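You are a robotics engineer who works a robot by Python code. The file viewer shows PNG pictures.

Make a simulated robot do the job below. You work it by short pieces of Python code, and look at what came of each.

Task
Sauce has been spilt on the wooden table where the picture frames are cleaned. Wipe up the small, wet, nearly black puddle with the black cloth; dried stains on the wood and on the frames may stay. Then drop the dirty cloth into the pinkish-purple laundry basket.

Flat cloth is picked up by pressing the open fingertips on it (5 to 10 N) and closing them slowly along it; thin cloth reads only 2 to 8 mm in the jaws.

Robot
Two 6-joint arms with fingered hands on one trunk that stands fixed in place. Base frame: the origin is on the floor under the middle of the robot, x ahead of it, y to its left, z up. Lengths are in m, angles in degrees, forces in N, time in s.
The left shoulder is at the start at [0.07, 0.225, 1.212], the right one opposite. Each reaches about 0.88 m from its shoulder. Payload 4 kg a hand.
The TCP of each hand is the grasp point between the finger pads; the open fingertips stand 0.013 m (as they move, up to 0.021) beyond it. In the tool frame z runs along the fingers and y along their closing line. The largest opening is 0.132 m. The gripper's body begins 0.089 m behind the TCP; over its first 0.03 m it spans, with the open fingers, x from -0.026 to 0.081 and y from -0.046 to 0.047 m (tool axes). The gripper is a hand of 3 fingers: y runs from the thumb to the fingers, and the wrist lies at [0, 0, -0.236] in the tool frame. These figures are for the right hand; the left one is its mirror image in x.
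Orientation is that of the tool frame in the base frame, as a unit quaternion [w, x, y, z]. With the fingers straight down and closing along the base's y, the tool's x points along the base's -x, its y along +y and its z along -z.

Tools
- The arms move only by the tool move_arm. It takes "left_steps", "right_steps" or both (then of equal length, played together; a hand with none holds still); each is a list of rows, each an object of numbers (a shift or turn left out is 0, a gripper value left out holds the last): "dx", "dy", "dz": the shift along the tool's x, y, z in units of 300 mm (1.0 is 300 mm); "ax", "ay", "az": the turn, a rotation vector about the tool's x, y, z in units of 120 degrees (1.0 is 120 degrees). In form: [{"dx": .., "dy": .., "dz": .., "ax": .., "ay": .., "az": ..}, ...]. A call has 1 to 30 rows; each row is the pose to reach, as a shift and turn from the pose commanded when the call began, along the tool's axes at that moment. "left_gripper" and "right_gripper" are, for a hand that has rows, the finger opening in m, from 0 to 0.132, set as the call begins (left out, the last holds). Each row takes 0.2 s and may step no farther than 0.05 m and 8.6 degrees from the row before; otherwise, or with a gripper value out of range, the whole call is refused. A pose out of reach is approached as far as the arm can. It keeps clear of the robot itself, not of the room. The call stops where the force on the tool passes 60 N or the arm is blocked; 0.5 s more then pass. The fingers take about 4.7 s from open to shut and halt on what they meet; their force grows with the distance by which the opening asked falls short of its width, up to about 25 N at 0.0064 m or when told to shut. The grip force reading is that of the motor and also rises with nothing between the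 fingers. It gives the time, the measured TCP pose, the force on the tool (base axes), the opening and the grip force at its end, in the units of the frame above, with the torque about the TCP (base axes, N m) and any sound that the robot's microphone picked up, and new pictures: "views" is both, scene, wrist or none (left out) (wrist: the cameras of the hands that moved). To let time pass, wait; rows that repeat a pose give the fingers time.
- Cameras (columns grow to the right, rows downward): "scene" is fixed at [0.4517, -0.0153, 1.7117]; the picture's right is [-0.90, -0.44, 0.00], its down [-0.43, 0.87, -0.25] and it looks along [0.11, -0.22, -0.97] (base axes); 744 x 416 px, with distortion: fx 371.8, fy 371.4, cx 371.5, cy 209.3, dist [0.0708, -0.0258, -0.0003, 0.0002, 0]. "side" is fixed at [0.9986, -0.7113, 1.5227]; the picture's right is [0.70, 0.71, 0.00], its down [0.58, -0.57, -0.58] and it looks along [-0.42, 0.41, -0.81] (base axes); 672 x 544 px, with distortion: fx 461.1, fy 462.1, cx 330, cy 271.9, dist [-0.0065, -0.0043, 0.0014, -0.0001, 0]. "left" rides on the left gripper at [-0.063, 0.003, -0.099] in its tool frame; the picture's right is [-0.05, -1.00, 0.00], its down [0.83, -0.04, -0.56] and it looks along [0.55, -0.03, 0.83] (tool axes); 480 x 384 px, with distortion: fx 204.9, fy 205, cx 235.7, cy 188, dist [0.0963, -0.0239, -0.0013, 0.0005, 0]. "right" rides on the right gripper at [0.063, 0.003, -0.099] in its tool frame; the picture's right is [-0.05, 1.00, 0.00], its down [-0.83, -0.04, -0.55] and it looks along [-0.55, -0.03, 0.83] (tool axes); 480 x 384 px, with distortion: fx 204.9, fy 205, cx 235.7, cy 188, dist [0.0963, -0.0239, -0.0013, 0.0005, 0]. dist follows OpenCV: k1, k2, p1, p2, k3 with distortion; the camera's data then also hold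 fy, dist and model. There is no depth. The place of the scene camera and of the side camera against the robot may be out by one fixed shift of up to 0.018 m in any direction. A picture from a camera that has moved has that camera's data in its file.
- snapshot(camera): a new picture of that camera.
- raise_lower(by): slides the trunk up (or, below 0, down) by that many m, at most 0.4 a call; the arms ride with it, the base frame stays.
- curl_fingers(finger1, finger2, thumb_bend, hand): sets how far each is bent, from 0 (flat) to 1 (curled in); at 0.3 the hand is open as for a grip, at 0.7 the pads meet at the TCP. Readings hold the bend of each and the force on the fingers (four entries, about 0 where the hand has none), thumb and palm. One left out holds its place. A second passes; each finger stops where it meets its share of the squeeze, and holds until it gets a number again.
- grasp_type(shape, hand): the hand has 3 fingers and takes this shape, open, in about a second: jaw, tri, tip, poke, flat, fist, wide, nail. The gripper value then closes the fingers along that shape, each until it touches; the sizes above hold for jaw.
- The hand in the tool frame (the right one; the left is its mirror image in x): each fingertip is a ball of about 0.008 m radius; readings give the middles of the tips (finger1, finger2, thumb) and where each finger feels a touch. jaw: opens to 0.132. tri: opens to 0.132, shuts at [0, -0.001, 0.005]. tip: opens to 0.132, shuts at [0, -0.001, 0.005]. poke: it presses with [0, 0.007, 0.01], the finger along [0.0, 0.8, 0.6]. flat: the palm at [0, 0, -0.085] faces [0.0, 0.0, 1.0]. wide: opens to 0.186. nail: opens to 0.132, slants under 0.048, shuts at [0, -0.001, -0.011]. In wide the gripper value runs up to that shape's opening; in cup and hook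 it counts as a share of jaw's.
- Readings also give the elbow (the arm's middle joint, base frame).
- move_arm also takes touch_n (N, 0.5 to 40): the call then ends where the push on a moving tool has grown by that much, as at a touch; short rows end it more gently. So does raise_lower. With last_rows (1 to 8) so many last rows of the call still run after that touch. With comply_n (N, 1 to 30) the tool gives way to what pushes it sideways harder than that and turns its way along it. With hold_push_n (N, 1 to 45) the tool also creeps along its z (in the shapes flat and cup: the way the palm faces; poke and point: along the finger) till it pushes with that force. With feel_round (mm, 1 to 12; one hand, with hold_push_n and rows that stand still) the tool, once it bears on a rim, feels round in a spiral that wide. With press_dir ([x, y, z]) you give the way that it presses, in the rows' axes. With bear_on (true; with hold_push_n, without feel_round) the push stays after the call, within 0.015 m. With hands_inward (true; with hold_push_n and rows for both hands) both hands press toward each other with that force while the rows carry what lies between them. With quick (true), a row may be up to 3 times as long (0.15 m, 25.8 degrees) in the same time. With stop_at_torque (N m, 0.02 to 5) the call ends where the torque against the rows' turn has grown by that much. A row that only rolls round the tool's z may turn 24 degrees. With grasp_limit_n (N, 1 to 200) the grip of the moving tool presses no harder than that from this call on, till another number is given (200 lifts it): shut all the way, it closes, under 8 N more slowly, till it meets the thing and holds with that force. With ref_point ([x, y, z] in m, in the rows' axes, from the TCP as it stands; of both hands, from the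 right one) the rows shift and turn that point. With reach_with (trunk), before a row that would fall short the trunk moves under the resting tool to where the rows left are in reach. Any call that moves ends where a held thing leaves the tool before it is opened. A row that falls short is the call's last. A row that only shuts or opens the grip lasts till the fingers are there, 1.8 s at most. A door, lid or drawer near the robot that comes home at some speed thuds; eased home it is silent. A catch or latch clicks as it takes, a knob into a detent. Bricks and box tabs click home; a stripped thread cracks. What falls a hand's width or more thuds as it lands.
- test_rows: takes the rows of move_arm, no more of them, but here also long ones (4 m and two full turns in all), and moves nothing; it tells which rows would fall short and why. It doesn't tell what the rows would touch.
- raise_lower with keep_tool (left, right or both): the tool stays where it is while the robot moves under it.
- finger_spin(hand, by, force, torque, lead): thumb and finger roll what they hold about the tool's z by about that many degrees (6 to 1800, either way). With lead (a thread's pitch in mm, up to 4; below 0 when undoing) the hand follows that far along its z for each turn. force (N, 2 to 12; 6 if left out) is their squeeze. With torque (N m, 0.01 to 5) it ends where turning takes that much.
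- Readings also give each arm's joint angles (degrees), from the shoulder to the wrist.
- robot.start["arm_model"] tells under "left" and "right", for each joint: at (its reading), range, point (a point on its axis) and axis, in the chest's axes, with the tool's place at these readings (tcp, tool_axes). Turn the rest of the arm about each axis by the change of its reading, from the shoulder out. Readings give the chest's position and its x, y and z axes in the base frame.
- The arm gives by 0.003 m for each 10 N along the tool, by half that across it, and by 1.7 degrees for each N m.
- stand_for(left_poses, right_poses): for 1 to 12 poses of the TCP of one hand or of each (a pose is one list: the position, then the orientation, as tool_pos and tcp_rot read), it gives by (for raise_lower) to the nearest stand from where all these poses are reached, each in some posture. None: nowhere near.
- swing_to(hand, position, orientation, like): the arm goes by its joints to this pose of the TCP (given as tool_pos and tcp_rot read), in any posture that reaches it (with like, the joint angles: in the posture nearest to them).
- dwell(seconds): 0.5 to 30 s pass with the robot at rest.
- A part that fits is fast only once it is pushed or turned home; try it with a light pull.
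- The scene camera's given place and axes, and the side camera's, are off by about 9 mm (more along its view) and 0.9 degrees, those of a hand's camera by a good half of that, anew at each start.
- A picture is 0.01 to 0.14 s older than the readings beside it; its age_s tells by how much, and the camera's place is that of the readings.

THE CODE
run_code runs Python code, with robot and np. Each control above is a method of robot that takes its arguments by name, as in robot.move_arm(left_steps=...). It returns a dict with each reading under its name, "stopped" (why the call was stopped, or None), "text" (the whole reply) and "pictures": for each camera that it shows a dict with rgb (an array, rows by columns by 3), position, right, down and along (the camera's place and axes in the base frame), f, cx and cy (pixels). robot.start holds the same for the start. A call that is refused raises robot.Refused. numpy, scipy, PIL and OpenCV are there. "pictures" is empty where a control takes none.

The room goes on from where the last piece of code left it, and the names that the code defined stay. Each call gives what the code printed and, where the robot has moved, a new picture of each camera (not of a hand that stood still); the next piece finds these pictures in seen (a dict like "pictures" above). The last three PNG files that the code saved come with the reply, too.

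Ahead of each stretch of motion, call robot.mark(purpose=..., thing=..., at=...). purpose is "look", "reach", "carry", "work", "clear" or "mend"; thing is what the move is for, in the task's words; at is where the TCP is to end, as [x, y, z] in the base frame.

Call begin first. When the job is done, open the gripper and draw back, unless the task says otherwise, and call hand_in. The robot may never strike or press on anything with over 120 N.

Request:
begin()

```text
The code runs in /workdir/runs/start0.
t: 0.0
left_tool_pos: [0.6587, 0.2247, 0.9754]
left_tcp_rot: [-0.002, 0.0, 1.0, 0.0]
left_contact_force: [-0.2, 0.8, 0.2]
left_torque: [-0.01, -0.01, 0.01]
left_grip_width: 0.1318
left_grip_force: 0.0
left_shape: jaw
left_bend: [0.3, 0.3, 0.3]
left_finger forces: [0.0, 0.1, 0.1, 0.0, 0.0, 0.0]
left_fingertips: [[-0.0122, 0.0737, 0.0051], [0.0119, 0.0741, 0.0054], [-0.0002, -0.0753, 0.0036]]
left_joint angles: [124.5, 0.0, 0.0, 67.2, 0.0, -56.3, 90.0]
left_elbow: [0.3522, 0.2252, 1.3717]
right_tool_pos: [0.4107, -0.4587, 0.9497]
right_tcp_rot: [-0.041, -0.001, 0.999, -0.005]
right_contact_force: [-0.7, 0.4, 0.1]
right_torque: [0.01, 0.0, -0.01]
right_grip_width: 0.1319
right_grip_force: 0.1
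right_shape: jaw
right_bend: [0.3, 0.3, 0.3]
right_finger forces: [0.0, 0.0, 0.0, 0.0, 0.1, 0.0]
right_fingertips: [[0.0109, 0.0741, 0.0044], [-0.0127, 0.0735, 0.0052], [-0.0004, -0.0756, 0.0034]]
right_joint angles: [172.0, 83.2, 0.0, 111.6, 94.2, 83.6, 111.5]
right_elbow: [0.1069, -0.5447, 1.2436]
trunk travel left (down, up): [-0.745, 0.095]
chest position: [0.0227, -0.0004, 1.2117]
chest axes: [[0.9998, -0.0002, -0.0192], [0.0002, 1.0, 0.0], [0.0192, 0.0, 0.9998]]
at 0 s; pictures: scene, right, left, side
```

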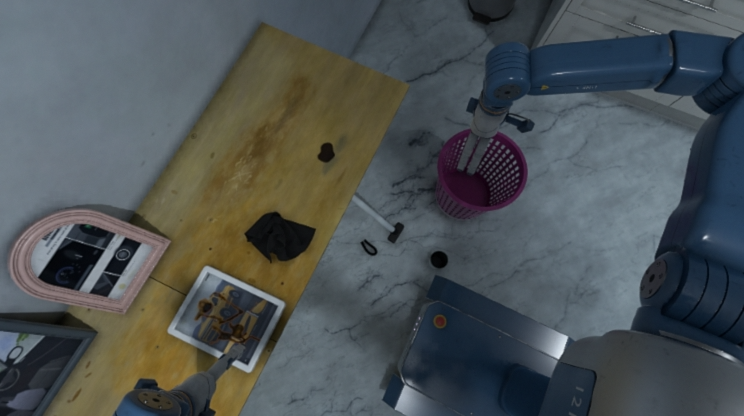

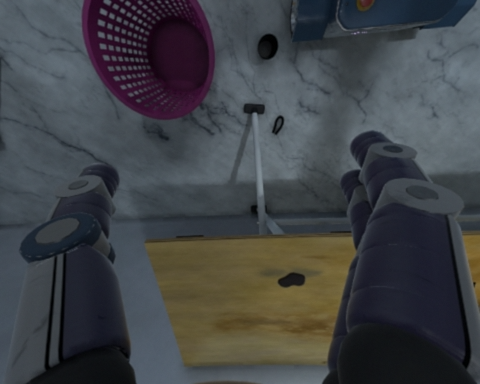

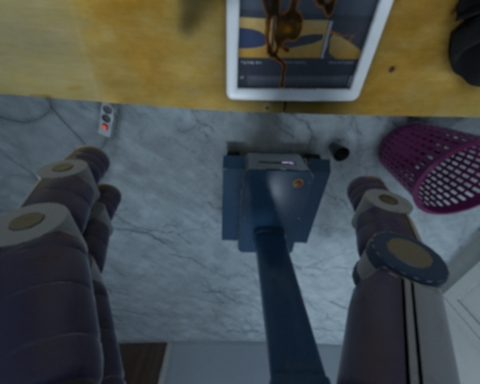

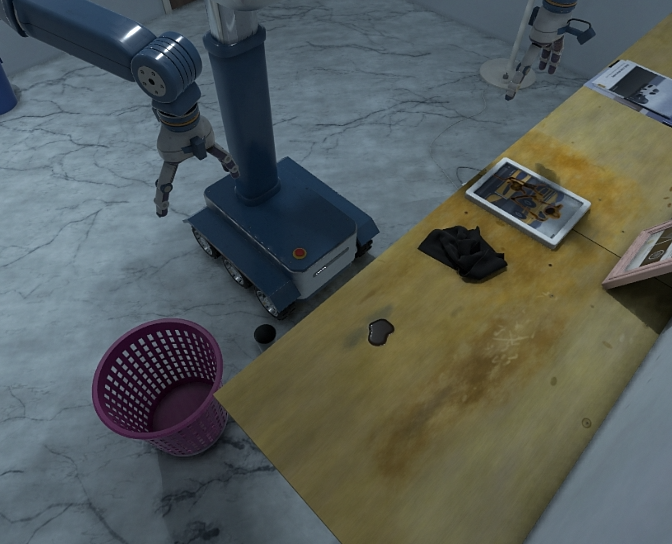

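```python
import cv2
from PIL import Image
S=robot.start
print(S.keys())
P=S['pictures']
for k,p in P.items():
    print(k,{a:(b if a!='rgb' else b.shape) for a,b in p.items()})
def crop(p,box,scale,name,gamma=1.0):
    im=p['rgb'][box[1]:box[3],box[0]:box[2]].astype(float)/255
    im=(im**gamma*255).astype(np.uint8)
    im=cv2.resize(im,None,fx=scale,fy=scale,interpolation=cv2.INTER_CUBIC)
    Image.fromarray(im).save(name)
crop(P['scene'],(220,110,380,290),6,'a.png',0.6)
crop(P['side'],(340,200,540,370),6,'b.png',0.6)
crop(P['right'],(0,0,480,384),2,'c.png',0.7)
print(S['arm_model'])
```

```text
dict_keys(['stopped', 'text', 't', 'left_tool_pos', 'left_tcp_rot', 'left_contact_force', 'left_torque', 'left_grip_width', 'left_grip_force', 'left_shape', 'left_bend', 'left_finger forces', 'left_fingertips', 'left_joint angles', 'left_elbow', 'right_tool_pos', 'right_tcp_rot', 'right_contact_force', 'right_torque', 'right_grip_width', 'right_grip_force', 'right_shape', 'right_bend', 'right_finger forces', 'right_fingertips', 'right_joint angles', 'right_elbow', 'trunk travel left (down, up)', 'chest position', 'chest axes', 'pictures', 'arm_model'])
scene {'position': array([ 0.4517, -0.0153,  1.7117]), 'right': array([-0.8961, -0.4438,  0.    ]), 'down': array([-0.4296,  0.8676, -0.2504]), 'along': array([ 0.1111, -0.2244, -0.9681]), 'f': 371.8, 'cx': 371.5, 'cy': 209.3, 'fy': 371.4, 'dist': array([ 0.0708, -0.0258, -0.0003,  0.0002,  0.    ]), 'model': 'radial', 'age_s': 0.126, 'rgb': (416, 744, 3)}
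right {'position': array([ 0.3562, -0.4539,  1.0545]), 'right': array([ 0.0494,  0.9987, -0.0122]), 'down': array([ 0.874 , -0.0373,  0.4844]), 'along': array([ 0.4834, -0.0345, -0.8748]), 'f': 204.9, 'cx': 235.7, 'cy': 188.0, 'fy': 205.0, 'dist': array([ 0.0963, -0.0239, -0.0013,  0.0005,  0.    ]), 'model': 'radial', 'age_s': 0.098, 'rgb': (384, 480, 3)}
left {'position': array([0.7222, 0.2273, 1.0735]), 'right': array([ 0.0526, -0.9987,  0.0011]), 'down': array([-0.829 , -0.0431,  0.5576]), 'along': array([-0.5567, -0.0302, -0.8301]), 'f': 204.9, 'cx': 235.7, 'cy': 188.0, 'fy': 205.0, 'dist': array([ 0.0963, -0.0239, -0.0013,  0.0005,  0.    ]), 'model': 'radial', 'age_s': 0.102, 'rgb': (384, 480, 3)}
side {'position': array([ 0.9986, -0.7113,  1.5227]), 'right': array([0.7012, 0.7129, 0.    ]), 'down': array([ 0.5787, -0.5692, -0.5841]), 'along': array([-0.4164,  0.4096, -0.8117]), 'f': 461.1, 'cx': 330.0, 'cy': 271.9, 'fy': 462.1, 'dist': array([-0.0065, -0.0043,  0.0014, -0.0001,  0.    ]), 'model': 'radial', 'age_s': 0.104, 'rgb': (544, 672, 3)}
{'left': {'at': [124.47, 0.0, 0.0, 67.17, -0.01, -56.32, 90.0], 'range': [[-66.0, 170.0], [-23.0, 147.0], [0.0, 0.0], [2.0, 144.0], [-164.0, 164.0], [-115.0, 115.0], [-172.0, 172.0]], 'point': [[0.0468, 0.155, 0.0014], [0.0468, 0.225, 0.0014], [0.1255, 0.225, 0.0576], [0.3266, 0.225, 0.1646], [0.4288, 0.225, 0.1369], [0.6127, 0.225, 0.0238], [0.6147, 0.225, -0.0312]], 'axis': [[0.0, -1.0, 0.0], [-0.5817, 0.0, 0.8134], [0.0, 0.0, 0.0], [0.0, 1.0, 0.0], [-0.8517, 0.0, 0.524], [-0.0001, -1.0, -0.0001], [-0.0363, -0.0001, 0.9993]], 'slides': [False, False, False, False, False, False, False], 'tcp': [0.6213, 0.225, -0.2124], 'tool_axes': [[-0.9993, 0.0001, -0.0363], [0.0001, 1.0, 0.0001], [0.0363, 0.0001, -0.9993]]}, 'right': {'at':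 [172.01, 83.22, 0.0, 111.6, 94.21, 83.63, 111.53], 'range': [[-66.0, 170.0], [-23.0, 147.0], [0.0, 0.0], [2.0, 144.0], [-164.0, 164.0], [-115.0, 115.0], [-172.0, 172.0]], 'point': [[0.0468, -0.155, 0.0013], [0.0468, -0.225, 0.0013], [0.0481, -0.3211, 0.0127], [0.0811, -0.5453, 0.0355], [0.1857, -0.5359, 0.0217], [0.3838, -0.457, -0.0117], [0.3814, -0.4575, -0.0666]], 'axis': [[0.0, -1.0, 0.0], [0.9928, 0.0, -0.12], [0.0, 0.0, 0.0], [0.1192, 0.1179, 0.9858], [0.9179, 0.3655, -0.1547], [-0.3688, 0.9295, 0.0078], [-0.0439, -0.009, -0.999]], 'slides': [False, False, False, False, False, False, False], 'tcp': [0.3734, -0.4592, -0.2478], 'tool_axes': [[-0.999, -0.0019, 0.0439], [-0.0023, 1.0, -0.0089], [-0.0439, -0.009, -0.999]]}}
at 0 s; pictures: a.png, b.png, c.png
```

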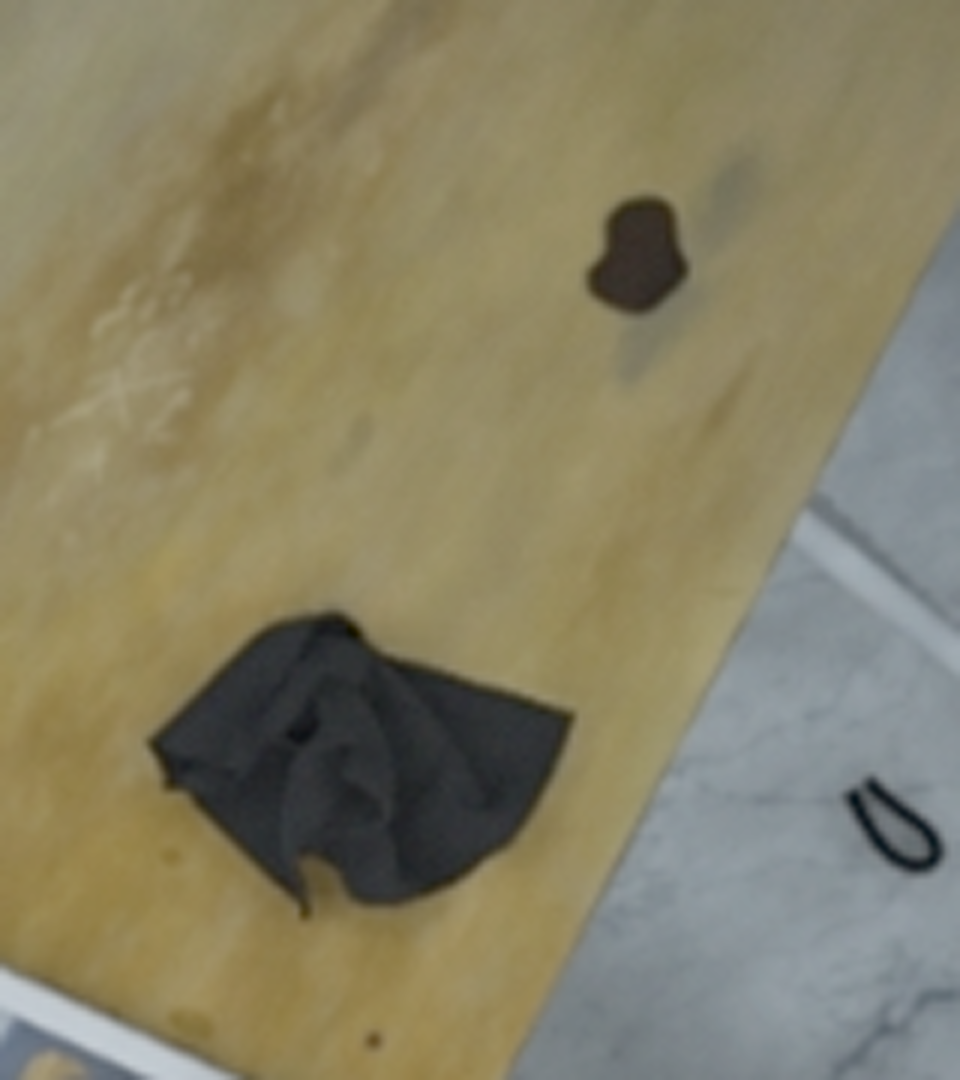

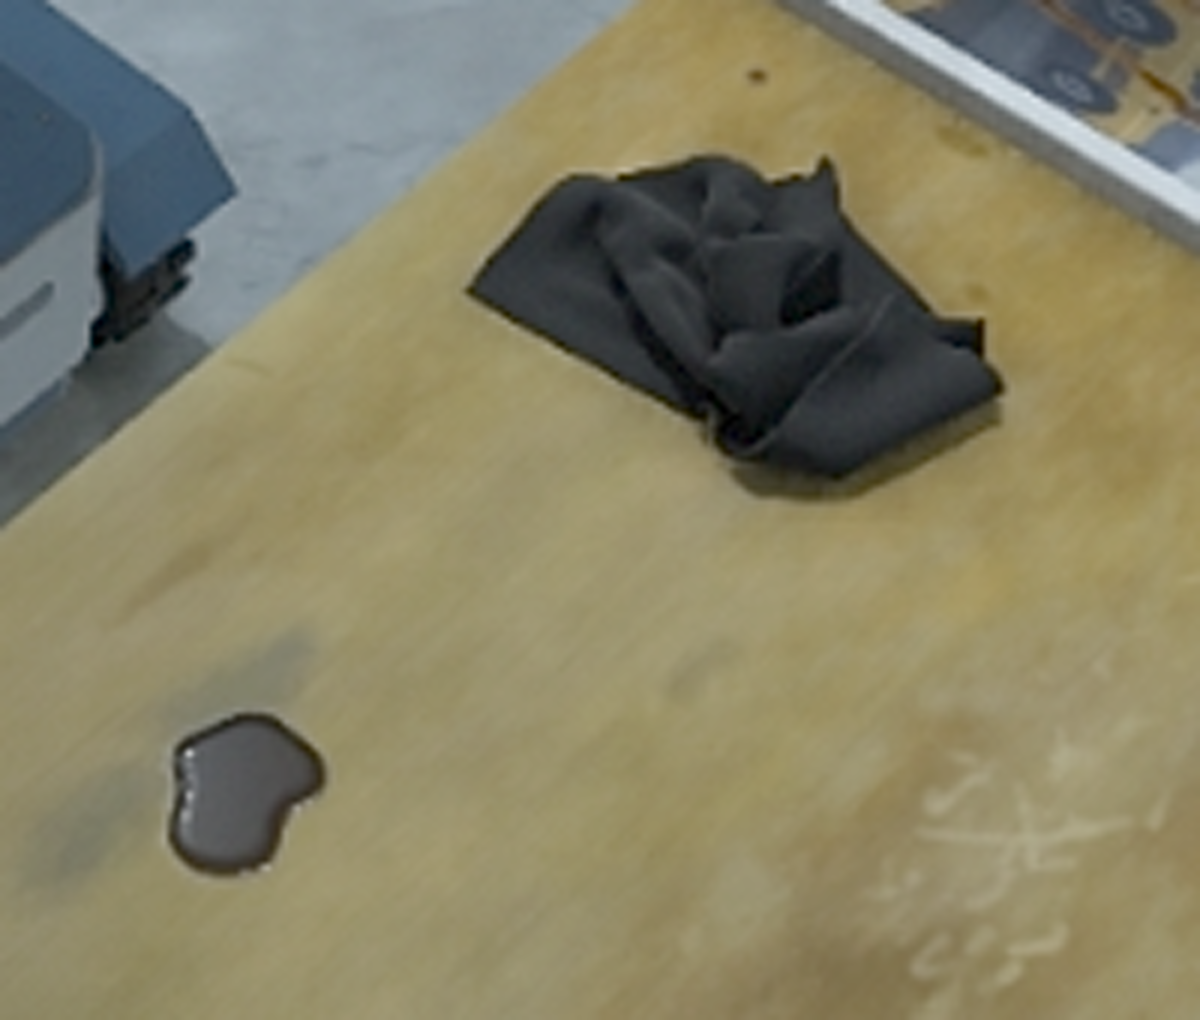

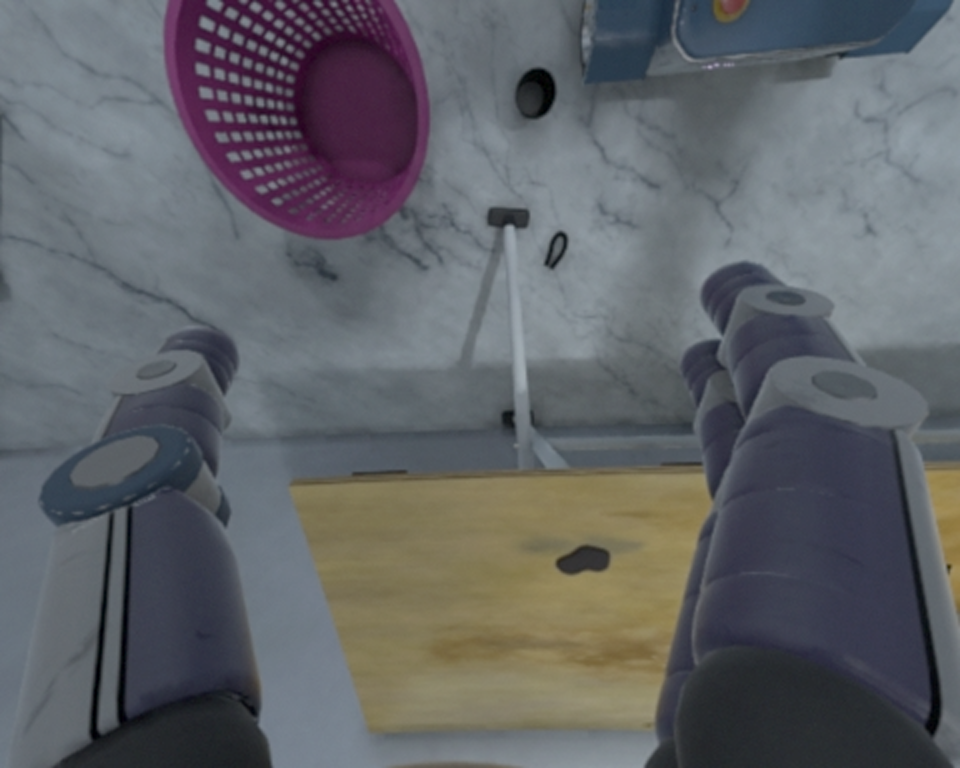

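```python
from scipy.spatial.transform import Rotation as Rot, Slerp
def KK(p): return np.array([[p['f'],0,p['cx']],[0,p.get('fy',p['f']),p['cy']],[0,0,1]])
def ray(p,uv):
    n=cv2.undistortPoints(np.array([[uv]],float),KK(p),np.array(p['dist'],float))[0,0]
    d=p['right']*n[0]+p['down']*n[1]+p['along']
    return np.array(p['position']),d/np.linalg.norm(d)
def proj(p,X):
    X=np.atleast_2d(X)-p['position']
    Xc=np.stack([X@p['right'],X@p['down'],X@p['along']],1)
    return cv2.projectPoints(Xc,np.zeros(3),np.zeros(3),KK(p),np.array(p['dist'],float))[0][:,0]
def tri(*obs):
    A=np.zeros((3,3));b=np.zeros(3);rs=[ray(p,uv) for p,uv in obs]
    for o,d in rs:
        M=np.eye(3)-np.outer(d,d);A+=M;b+=M@o
    X=np.linalg.solve(A,b)
    return X.round(4),[round(float(np.linalg.norm(np.cross(X-o,d))),4) for o,d in rs]
def onz(p,uv,z):
    o,d=ray(p,uv);return (o+d*(z-o[2])/d[2]).round(4)
sc,sd,ri,le=P['scene'],P['side'],P['right'],P['left']
def A_(x,y): return (220+x/6-0.5,110+y/6-0.5)
def B_(x,y): return (340+x/6-0.5,200+y/6-0.5)
print('puddle',tri((sc,A_(638,258)),(sd,B_(240,790))),tri((sc,A_(638,258)),(sd,B_(240,790)),(ri,(292,279.5))))
print('corner',tri((sc,(409,85)),(sd,(214,395))),tri((sc,(409,85)),(sd,(214,395)),(ri,(145,242))))
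print('cloth corner',tri((sc,A_(572,716)),(sd,B_(468,291))))
print('cloth tip',tri((sc,A_(305,914)),(sd,B_(826,158))))
print('cloth c3',tri((sc,A_(152,743)),(sd,B_(1002,388))))
print('cloth c4',tri((sc,A_(168,787)),(sd,B_(981,322))))
print('cloth hole',tri((sc,A_(302,728)),(sd,B_(808,295))))
print('dot',tri((sc,A_(374,1041)),(sd,B_(756,75))),tri((sc,A_(374,1041)),(sd,B_(756,75)),(le,(391.5,69))))
crop(P['scene'],(420,110,550,240),7,'a.png',0.7)
crop(P['side'],(80,300,250,470),6,'b.png',0.7)
crop(P['left'],(320,0,480,230),5,'c.png',0.6)
```

```text
puddle (array([ 0.757 , -0.3375,  0.7205]), [0.0001, 0.0001]) (array([ 0.761 , -0.3436,  0.7364]), [0.0131, 0.0013, 0.0123])
corner (array([ 0.6346, -0.644 ,  0.7156]), [0.0026, 0.0026]) (array([ 0.6394, -0.6447,  0.7354]), [0.014, 0.0031, 0.0123])
cloth corner (array([ 0.6785, -0.1265,  0.7261]), [0.0011, 0.0011])
cloth tip (array([0.7374, 0.0037, 0.744 ]), [0.0035, 0.0035])
cloth c3 (array([ 0.8402, -0.0317,  0.7319]), [0.0042, 0.0042])
cloth c4 (array([ 0.8204, -0.018 ,  0.7397]), [0.0038, 0.0038])
cloth hole (array([ 0.775 , -0.0658,  0.7568]), [0.0029, 0.0029])
dot (array([0.6877, 0.0377, 0.7256]), [0.0027, 0.0027]) (array([0.6933, 0.0269, 0.7424]), [0.0144, 0.003, 0.0126])
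at 0 s; pictures: a.png, b.png, c.png
```

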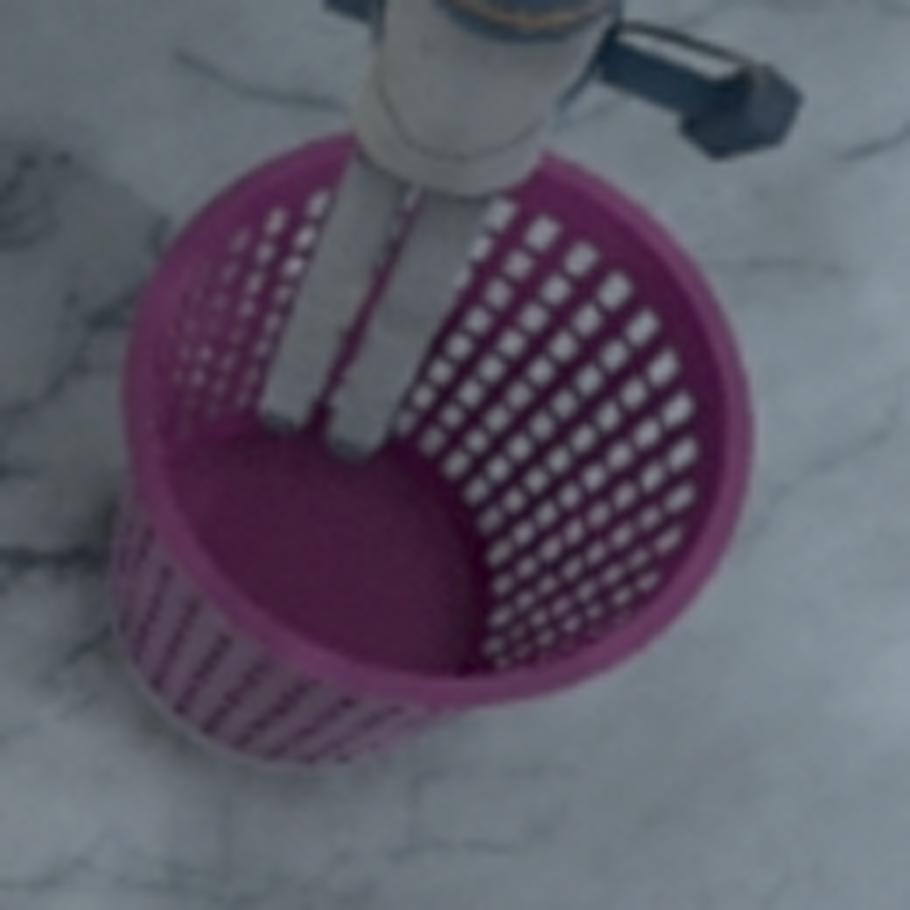

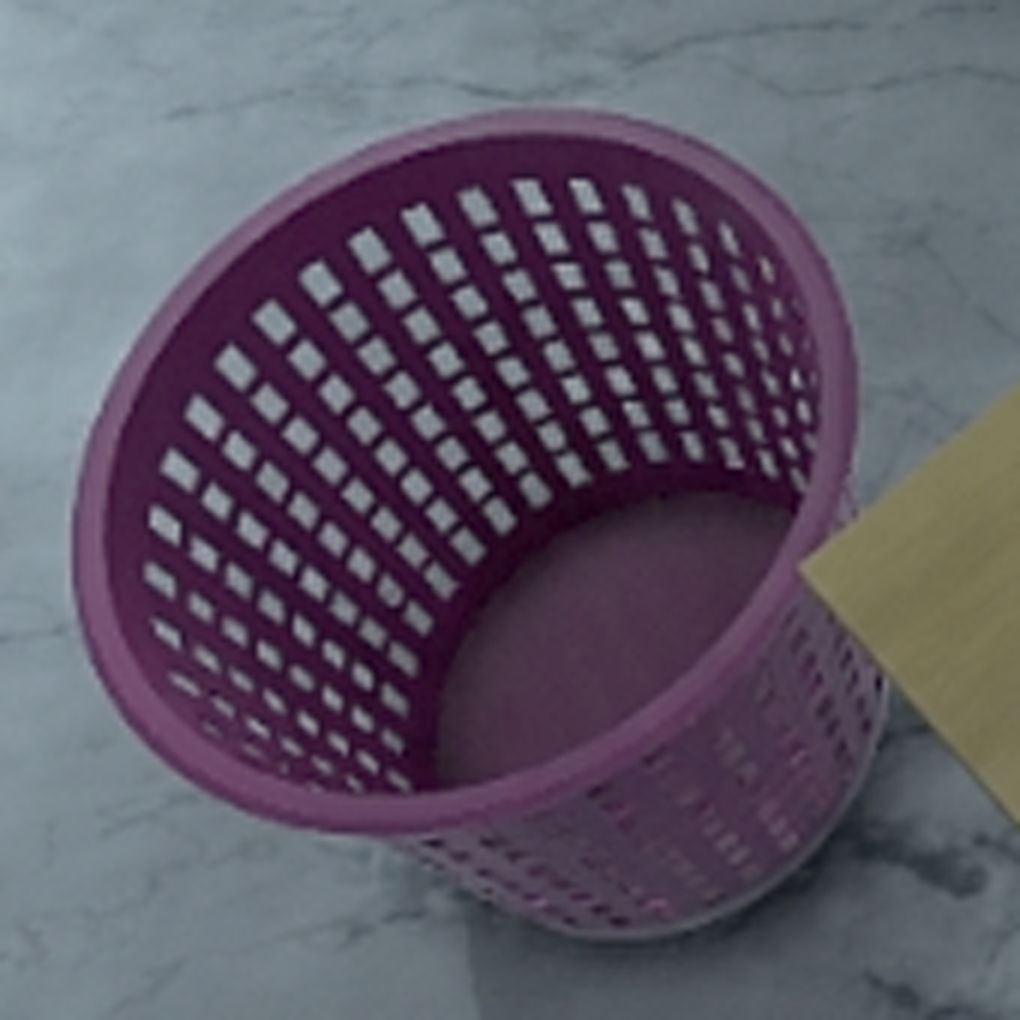

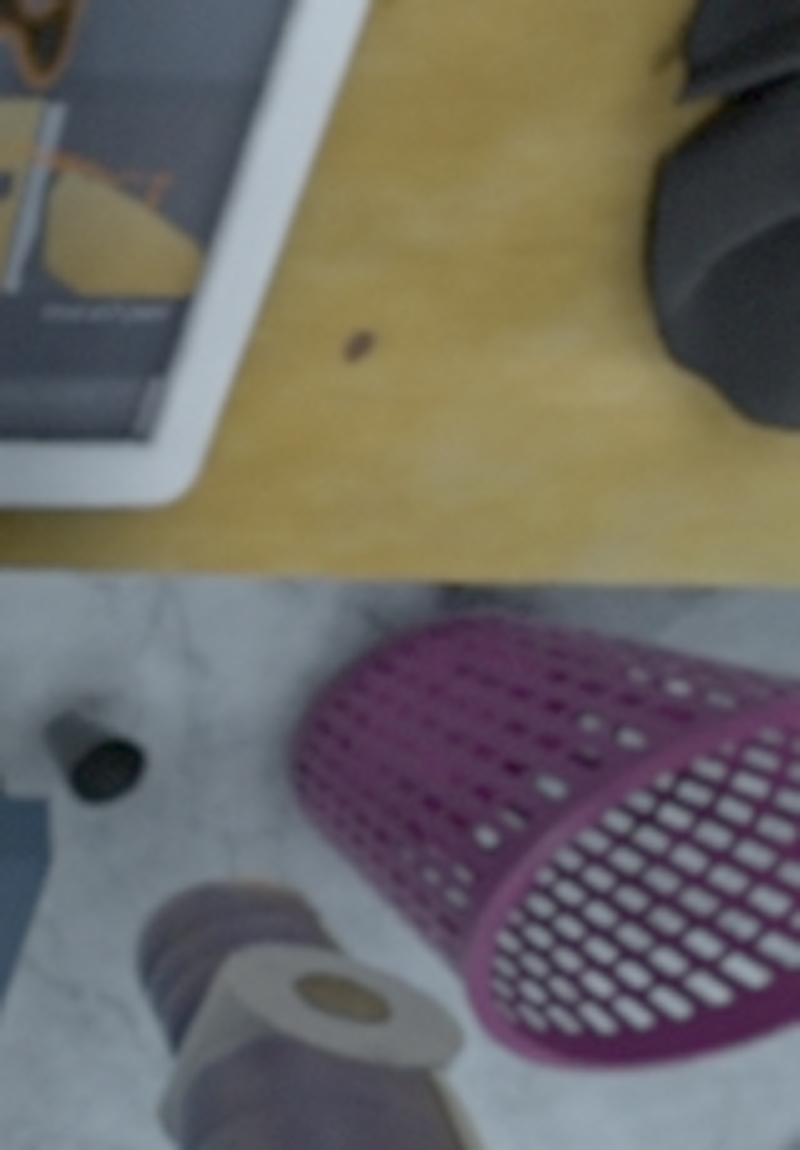

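```python
def Rq(q): return Rot.from_quat([q[1],q[2],q[3],q[0]])
def tips(r,h): return Rq(r[h+'_tcp_rot']).apply(np.array(r[h+'_fingertips']))+np.array(r[h+'_tool_pos'])
def cropm(p,box,scale,pts,gamma=0.7):
    im=p['rgb'][box[1]:box[3],box[0]:box[2]].astype(float)/255
    im=(im**gamma*255).astype(np.uint8)
    im=np.ascontiguousarray(cv2.resize(im,None,fx=scale,fy=scale,interpolation=cv2.INTER_CUBIC))
    for u,v in pts:
        cv2.circle(im,(int((u-box[0]+.5)*scale),int((v-box[1]+.5)*scale)),3,(255,0,0),-1)
    return im
for h in('left','right'):
    print(h,proj(sc,tips(S,h)),proj(sd,tips(S,h)))
Image.fromarray(cropm(sc,(440,100,540,190),9,proj(sc,tips(S,'right')))).save('a.png')
Image.fromarray(cropm(sd,(140,120,260,230),8,proj(sd,tips(S,'right')))).save('b.png')
Image.fromarray(np.hstack([cropm(sd,(490,20,590,120),7,proj(sd,tips(S,'left'))),cropm(sc,(170,316,270,416),7,proj(sc,tips(S,'left')))])).save('c.png')
from scipy.optimize import least_squares
rim_sc=[(420+x/7-.5,110+y/7-.5) for x,y in [(345,133),(230,185),(150,275),(124,380),(140,500),(215,615),(330,688),(450,706),(580,680),(700,580),(753,440),(725,310),(650,212),(560,155)]]
rim_sd=[(80+x/6-.5,300+y/6-.5) for x,y in [(560,109),(400,135),(250,220),(130,360),(74,520),(100,670),(200,785),(350,834),(500,815),(650,745),(770,630),(858,400),(830,260),(720,145)]]
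def circ(pts):
    pts=np.array(pts)[:,:2]
    r=least_squares(lambda c:np.linalg.norm(pts-c[:2],axis=1)-c[2],[*pts.mean(0),.15])
    return r.x.round(3),r.fun.std().round(4)
for z in(.25,.3,.35,.4,.45):
    print(z,circ([onz(sc,u,z) for u in rim_sc]),circ([onz(sd,u,z) for u in rim_sd]))
```

```text
left [[180.14998173 416.3957194 ]
 [191.74425218 423.25864384]
 [232.37668209 337.73863172]] [[555.14567615  68.78424553]
 [545.29916034  64.43821416]
 [513.23654228  93.66859392]]
right [[467.8214873  160.89044242]
 [457.71209729 156.76002127]
 [489.3238267  102.82689786]] [[228.70634115 166.01127382]
 [236.50993153 173.47937637]
 [162.19177928 210.50829435]]
0.25 (array([ 0.29 , -0.717,  0.184]), np.float64(0.0017)) (array([ 0.252, -0.685,  0.187]), np.float64(0.0012))
0.3 (array([ 0.295, -0.693,  0.178]), np.float64(0.0016)) (array([ 0.281, -0.686,  0.18 ]), np.float64(0.0011))
0.35 (array([ 0.301, -0.669,  0.171]), np.float64(0.0016)) (array([ 0.311, -0.687,  0.173]), np.float64(0.0011))
0.4 (array([ 0.306, -0.645,  0.165]), np.float64(0.0015)) (array([ 0.34 , -0.688,  0.165]), np.float64(0.001))
0.45 (array([ 0.312, -0.621,  0.159]), np.float64(0.0014)) (array([ 0.369, -0.689,  0.158]), np.float64(0.001))
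at 0 s; pictures: a.png, b.png, c.png
```

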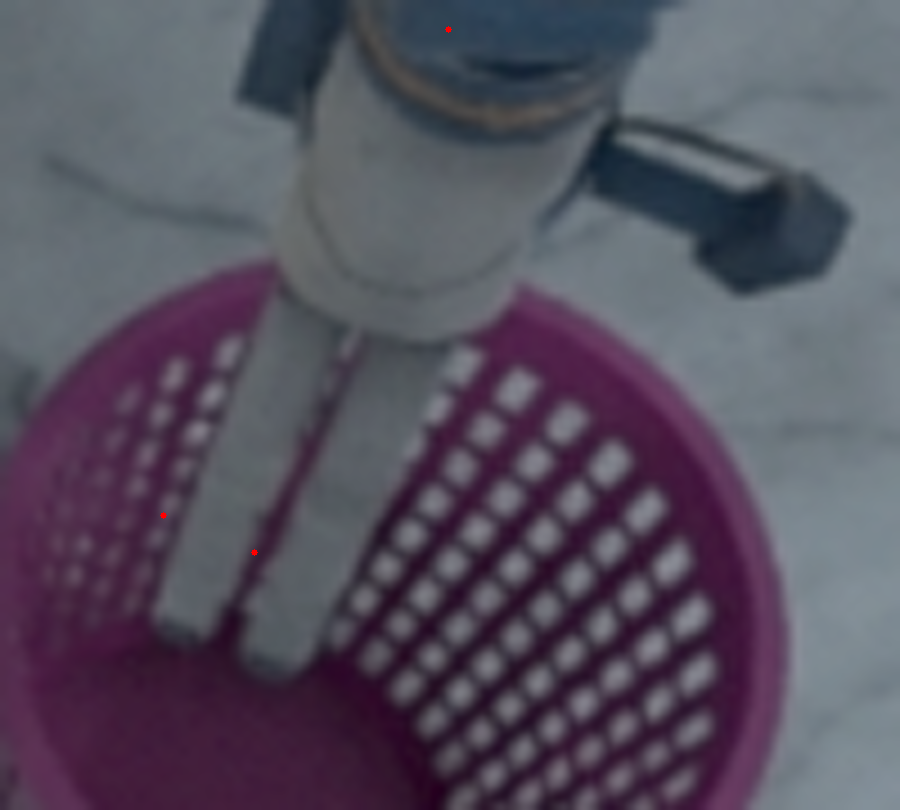

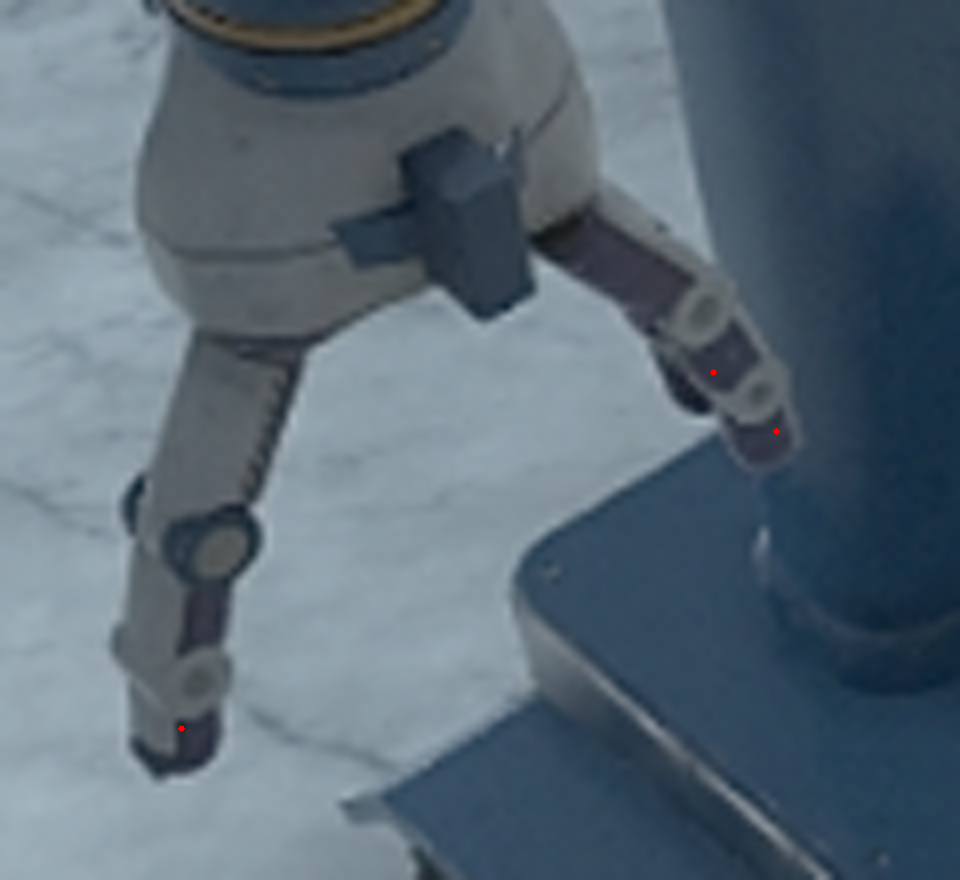

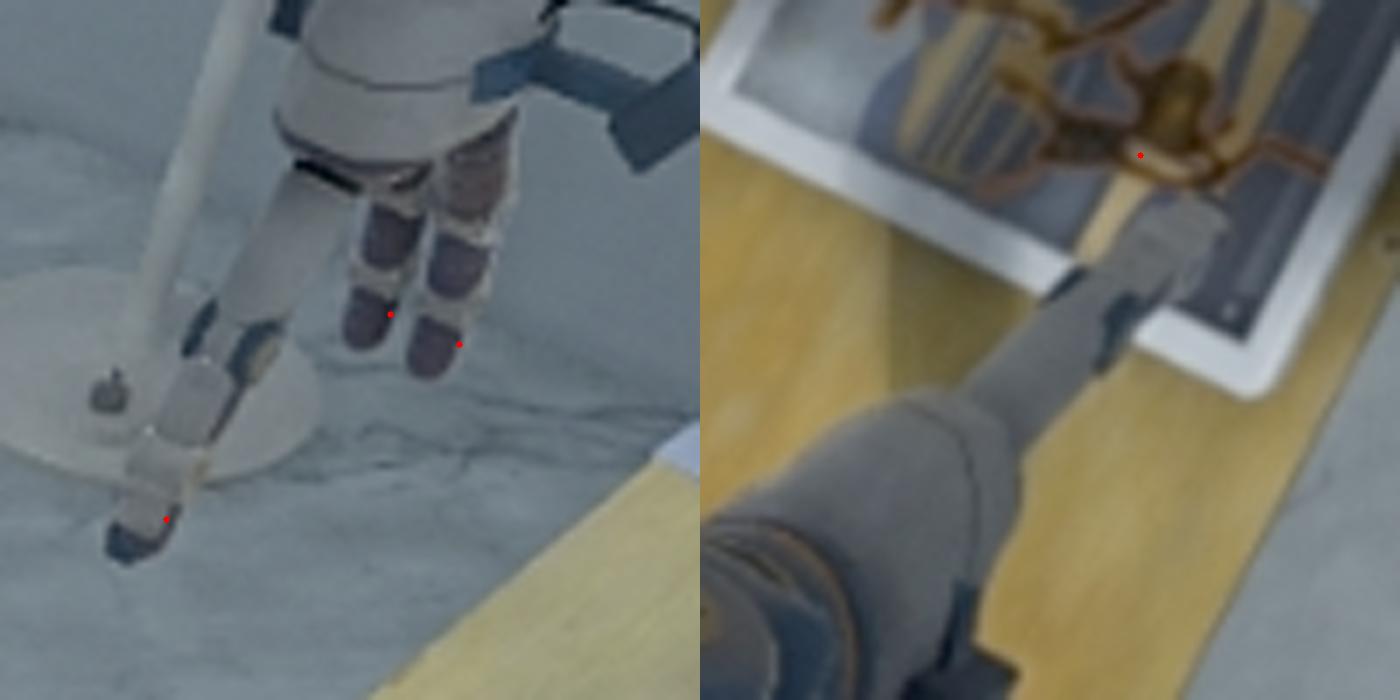

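```python
tR,tL=tips(S,'right'),tips(S,'left')
known=[('scene',tR[0],(470.8,171.2)),('scene',tR[1],(460.6,167.1)),('scene',tL[2],(238.8,348.4)),
('side',tR[2],(161.75,212.25)),('side',tR[0],(226.6,167.4)),('side',tR[1],(234.9,174.5)),('side',tL[2],(509.1,95.9)),('side',tL[0],(550.9,70.5)),('side',tL[1],(541.5,66.4))]
shared={'puddle':('T',[('scene',A_(638,258)),('side',B_(240,790)),('right',(292,279.5))]),
'corner':('T',[('scene',(409,85)),('side',(213,394)),('right',(145,242))]),
'far':('T',[('scene',(262,22)),('right',(185,366))]),
'dot':('T',[('scene',A_(374,1041)),('side',B_(756,75)),('left',(391.3,68.7))]),
'cc':(None,[('scene',A_(572,716)),('side',B_(468,291))]),
'ct':(None,[('scene',A_(305,914)),('side',B_(826,158)),('left',(455.3,19.7))]),
'c3':(None,[('scene',A_(152,743)),('side',B_(1002,388))]),
'cross':('T',[('scene',A_(118,385)),('side',B_(1028,835))]),
'button':(None,[('scene',(439.5,321)),('side',(299.5,253)),('left',(298,182.5)),('right',(365.5,1))]),
'cup':(None,[('scene',(439.5,259)),('side',(264.5,333)),('left',(341,153.5)),('right',(267.5,45))]),
}
cams=['scene','side','right','left']
def adj(p,x):
    q=dict(p);R=Rot.from_rotvec(x[3:6]);q['position']=p['position']+x[:3]
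    for a in('right','down','along'):q[a]=R.apply(p[a])
    return q
X0=[tri(*[(P[c],u) for c,u in v[1]])[0] for v in shared.values()]
def res(x):
    C={c:adj(P[c],x[6*i:6*i+6]) for i,c in enumerate(cams)}
    r=[]
    for i in range(4):
        r+=list(x[6*i:6*i+3]/(0.011 if i<2 else .004));r+=list(x[6*i+3:6*i+6]/np.radians(.7 if i<2 else .4))
    for c,X,u in known:r+=list((proj(C[c],X)[0]-u)/1.2)
    for j,(k,(t,ob)) in enumerate(shared.items()):
        X=x[25+3*j:28+3*j]
        for c,u in ob:r+=list((proj(C[c],X)[0]-u)/.8)
        if t=='T':r.append((X[2]-x[24])/.001)
    return np.array(r)
sol=least_squares(res,np.r_[np.zeros(24),.74,np.ravel(X0)])
x=sol.x;print(sol.cost,x[24],np.sqrt(np.linalg.inv(sol.jac.T@sol.jac)[24,24]))
corr={c:x[6*i:6*i+6] for i,c in enumerate(cams)}
for c in cams:print(c,corr[c][:3].round(4),np.degrees(corr[c][3:]).round(2))
for j,k in enumerate(shared):print(k,x[25+3*j:28+3*j].round(4))
ZT=x[24]
sc2,sd2=adj(sc,corr['scene']),adj(sd,corr['side'])
for z in(.3,.33,.35,.38):
    print(z,circ([onz(sc2,u,z) for u in rim_sc]),circ([onz(sd2,u,z) for u in rim_sd]))
print('hole',tri((sc2,A_(302,728)),(sd2,B_(808,295))))
def ortho(p,z,x0=.6,x1=.95,y0=-.5,y1=.15,s=2000,gamma=.6):
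    # up = +x, left = +y
    ys=y1-np.arange(int((y1-y0)*s))/s;xs=x1-np.arange(int((x1-x0)*s))/s
    Y,X=np.meshgrid(ys,xs)
    uv=proj(p,np.stack([X.ravel(),Y.ravel(),np.full(X.size,z)],1)).reshape(*X.shape,2).astype(np.float32)
    im=cv2.remap(p['rgb'],uv[...,0],uv[...,1],cv2.INTER_CUBIC)
    im=((im/255.)**gamma*255).astype(np.uint8)
    for xx in np.arange(np.ceil(x0*20)/20,x1,.05):
        cv2.line(im,(0,int((x1-xx)*s)),(im.shape[1],int((x1-xx)*s)),(0,160,255),1);cv2.putText(im,'%.2f'%xx,(2,int((x1-xx)*s)-2),0,.45,(255,255,255))
    for yy in np.arange(np.ceil(y0*20)/20,y1,.05):
        cv2.line(im,(int((y1-yy)*s),0),(int((y1-yy)*s),im.shape[0]),(0,160,255),1);cv2.putText(im,'%.2f'%yy,(int((y1-yy)*s)+2,12),0,.45,(255,255,255))
    return im
Image.fromarray(ortho(sc2,ZT)).save('a.png');Image.fromarray(ortho(sd2,ZT)).save('b.png')
```

```text
10.27840264366341 0.7514974567435617 0.0025113928243045906
scene [ 0.0104 -0.0094  0.0143] [-0.21 -0.49 -0.33]
side [0.0055 0.0001 0.005 ] [ 0.01  0.11 -0.09]
right [0.0037 0.0012 0.0026] [ 0.31 -0.42  0.28]
left [0.0013 0.0002 0.0007] [-0.23  0.27  0.02]
puddle [ 0.7694 -0.3484  0.7515]
corner [ 0.6474 -0.6468  0.7511]
far [ 1.1444 -0.6436  0.7515]
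dot [0.7028 0.021  0.7516]
cc [ 0.6929 -0.1405  0.7531]
ct [ 0.7505 -0.0123  0.7699]
c3 [ 0.8522 -0.0482  0.76  ]
cross [ 0.9539 -0.1857  0.7518]
button [ 0.2249 -0.0927  0.269 ]
cup [ 0.2937 -0.336   0.0963]
0.3 (array([ 0.312, -0.714,  0.18 ]), np.float64(0.0016)) (array([ 0.281, -0.684,  0.181]), np.float64(0.001))
0.33 (array([ 0.316, -0.699,  0.176]), np.float64(0.0016)) (array([ 0.298, -0.685,  0.177]), np.float64(0.001))
0.35 (array([ 0.318, -0.69 ,  0.173]), np.float64(0.0015)) (array([ 0.31 , -0.685,  0.174]), np.float64(0.001))
0.38 (array([ 0.321, -0.675,  0.17 ]), np.float64(0.0015)) (array([ 0.328, -0.686,  0.169]), np.float64(0.001))
hole (array([ 0.7879, -0.0814,  0.7834]), [0.0005, 0.0005])
at 0 s; pictures: a.png, b.png
```

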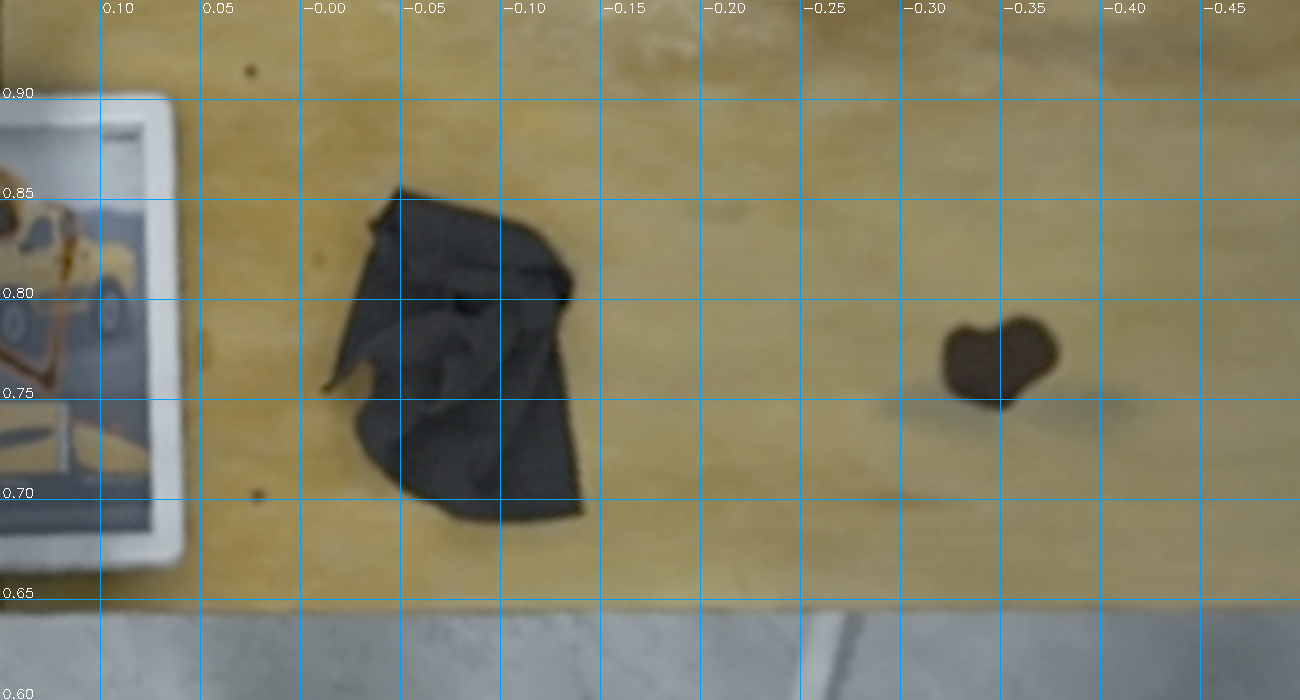

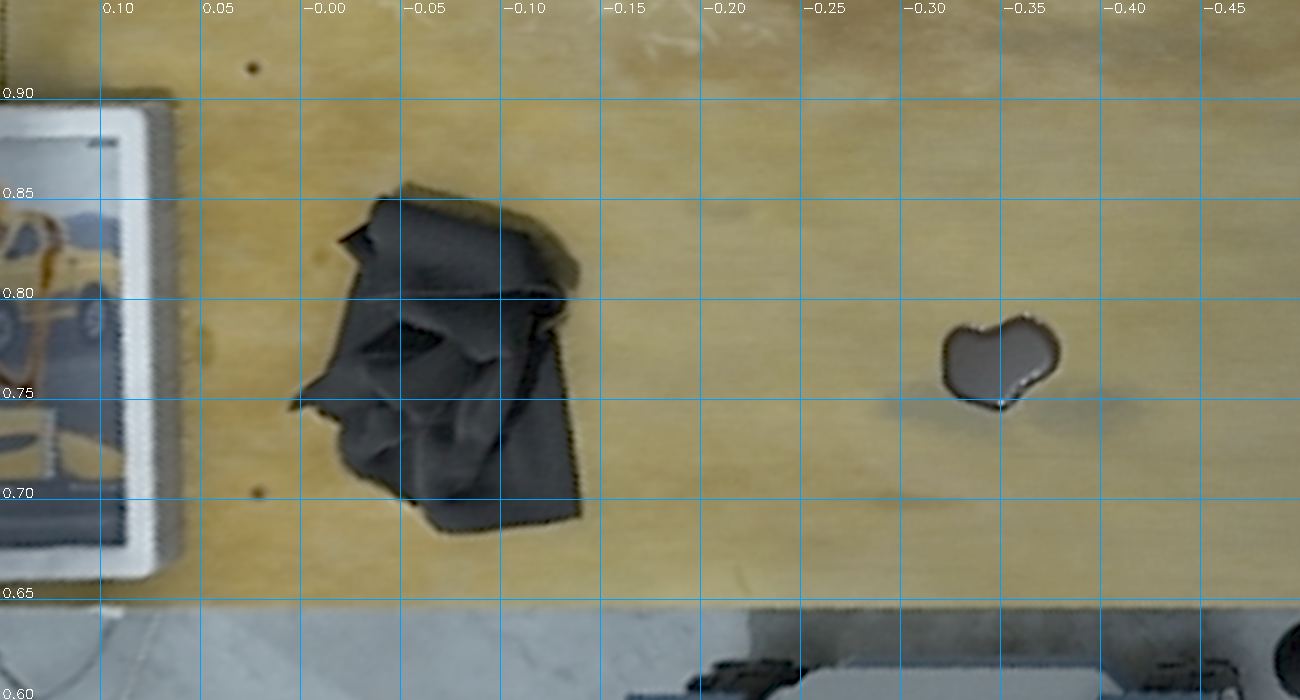

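```python
R0=Rq([0,0,1,0])
def ori(tilt,yaw=0): return Rot.from_euler('z',yaw,degrees=True)*Rot.from_euler('y',-tilt,degrees=True)*R0
def qw(R): q=R.as_quat();return [float(q[3]),*map(float,q[:3])]
print(ori(30).as_matrix().round(2))
last=S
def pose(r=None):
    r=r or last
    return np.array(r['right_tool_pos']),Rq(r['right_tcp_rot'])
def torows(ps,Rs,p0,Rr):
    rows=[]
    for p,R in zip(ps,Rs):
        d=Rr.inv().apply(np.array(p)-p0)/.3;a=np.degrees((Rr.inv()*R).as_rotvec())/120
        rows.append(dict(zip(('dx','dy','dz','ax','ay','az'),map(float,[*d,*a]))))
    return rows
from math import comb
def path(ctrl,R1,n,start=None):
    p0,Rr=start or pose()
    if R1 is None:R1=Rr
    c=[p0]+[np.array(k,float) for k in ctrl];m=len(c)-1
    t=np.arange(1,n+1)/n;s=np.clip(.35*t+.65*(3*t**2-2*t**3),0,1)
    ps=[sum(comb(m,i)*u**i*(1-u)**(m-i)*c[i] for i in range(m+1)) for u in s]
    Rs=Slerp([0,1],Rot.concatenate([Rr,R1]))(s)
    return torows(ps,Rs,p0,Rr)
def show(r):
    global last;last=r
    print('stopped',r['stopped'],'t',r['t'])
    print('\n'.join(l for l in r['text'].split('\n') if not l.startswith('left_') or 'tool_pos' in l))
rows=path([(0.745,-0.082,0.99)],ori(29),16)
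print(robot.test_rows(right_steps=rows)['text'])
for t in (25,29,32):
    print(t,robot.stand_for(right_poses=[[.77,-.082,.76,*qw(ori(t))],[.78,-.41,.76,*qw(ori(t))],[.318,-.686,.53,*qw(ori(10,-60))]])['text'])
M=S['arm_model']['right']
def fk(q):
    R=Rot.identity();t=np.zeros(3)
    for i in range(7):
        ax=np.array(M['axis'][i]);pt=np.array(M['point'][i])
        Ri=Rot.from_rotvec(ax*np.radians(q[i]-M['at'][i]))
        t=t+R.apply(pt-Ri.apply(pt));R=R*Ri
    return R.apply(M['tcp'])+t,R*Rot.from_matrix(np.array(M['tool_axes']).T)
Rc=Rot.from_matrix(np.array(S['chest axes']).T);pc=np.array(S['chest position'])
def ik(p,R,q0,dz=0):
    def f(q):
        a,b=fk([q[0],q[1],0,*q[2:]])
        return np.r_[Rc.apply(a)+pc+[0,0,dz]-p,.2*((Rc*b).inv()*R).as_rotvec()]
    s=least_squares(f,q0,xtol=1e-12,gtol=1e-12);return s.x,np.abs(s.fun).max()
q=np.array([172,83.2,111.6,94.2,83.6,111.5]);p0,Rr=pose()
for r in rows:
    p=p0+Rr.apply(np.array([r['dx'],r['dy'],r['dz']])*.3);R=Rr*Rot.from_rotvec(np.radians(120*np.array([r['ax'],r['ay'],r['az']])))
    q,e=ik(p,R,q);print(p.round(3),q.round(0),round(e,4))
for p,R in[((.77,-.082,.76),ori(29)),((.77,-.3,.76),ori(29)),((.785,-.41,.76),ori(29)),((.6,-.55,.92),ori(20,-20)),((.35,-.68,.8),ori(10,-40)),((.318,-.686,.53),ori(10,-60))]:
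    q,e=ik(np.array(p),R,q,-.15);print(p,q.round(0),round(e,4))
```

```text
[[-0.87  0.    0.5 ]
 [ 0.    1.    0.  ]
 [-0.5   0.   -0.87]]
right hand would fall short: row 8, 9, 10, 11, 12, 13, 14, 15, 16 (row 8: joint 4 at its end (1 is at the shoulder); short by 0.011 m and 1.0 degrees; another posture of the arm reaches the last pose; with reach_with the robot looks for a place from which the rows are in reach)
right fingertips at the last pose, as now bent (base frame): [[0.733, -0.009, 0.987], [0.754, -0.009, 0.999], [0.743, -0.158, 0.993]]
25 by: None
29 by: None
32 by: None
[ 0.42  -0.448  0.951] [155.  59. 107. 113.  61. 107.] 0.0
[ 0.435 -0.432  0.953] [152.  53. 107. 118.  55. 107.] 0.0
[ 0.453 -0.411  0.955] [149.  46. 107. 124.  49. 107.] 0.0
[ 0.474 -0.387  0.957] [147.  38. 107. 131.  43. 106.] 0.0
[ 0.498 -0.361  0.96 ] [144.  30. 106. 139.  37. 104.] 0.0
[ 0.523 -0.332  0.963] [142.  23. 104. 149.  32. 101.] 0.0
[ 0.55  -0.301  0.967] [140.  15. 102. 159.  29.  97.] 0.0
[ 0.578 -0.27   0.97 ] [138.   8.  99. 169.  27.  93.] 0.0
[ 0.605 -0.239  0.973] [136.   2.  95. 177.  26.  91.] 0.0
[ 0.632 -0.209  0.976] [134.  -3.  91. 183.  25.  90.] 0.0
[ 0.658 -0.18   0.98 ] [132.  -7.  86. 186.  25.  91.] 0.0
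[ 0.682 -0.153  0.982] [129. -10.  81. 187.  26.  94.] 0.0
[ 0.703 -0.129  0.985] [127. -13.  75. 186.  26.  97.] 0.0
[ 0.721 -0.109  0.987] [124. -15.  70. 184.  27. 101.] 0.0
[ 0.735 -0.093  0.989] [122. -16.  66. 182.  28. 104.] 0.0
[ 0.745 -0.082  0.99 ] [120. -17.  62. 181.  29. 106.] 0.0
(0.77, -0.082, 0.76) [105. -15.  47. 173.  29. 111.] 0.0
(0.77, -0.3, 0.76) [108.   8.  54. 184.  25.  79.] 0.0
(0.785, -0.41, 0.76) [ 95.  17.  28. 191.  40.  66.] 0.0
(0.6, -0.55, 0.92) [145.  42.  73. 140.  48. 100.] 0.0
(0.35, -0.68, 0.8) [175.  90.  70.  89.  86. 110.] 0.0355
(0.318, -0.686, 0.53) [162. 117.  67.  65.  55. 130.] 0.0
at 0 s; pictures: scene, side
```

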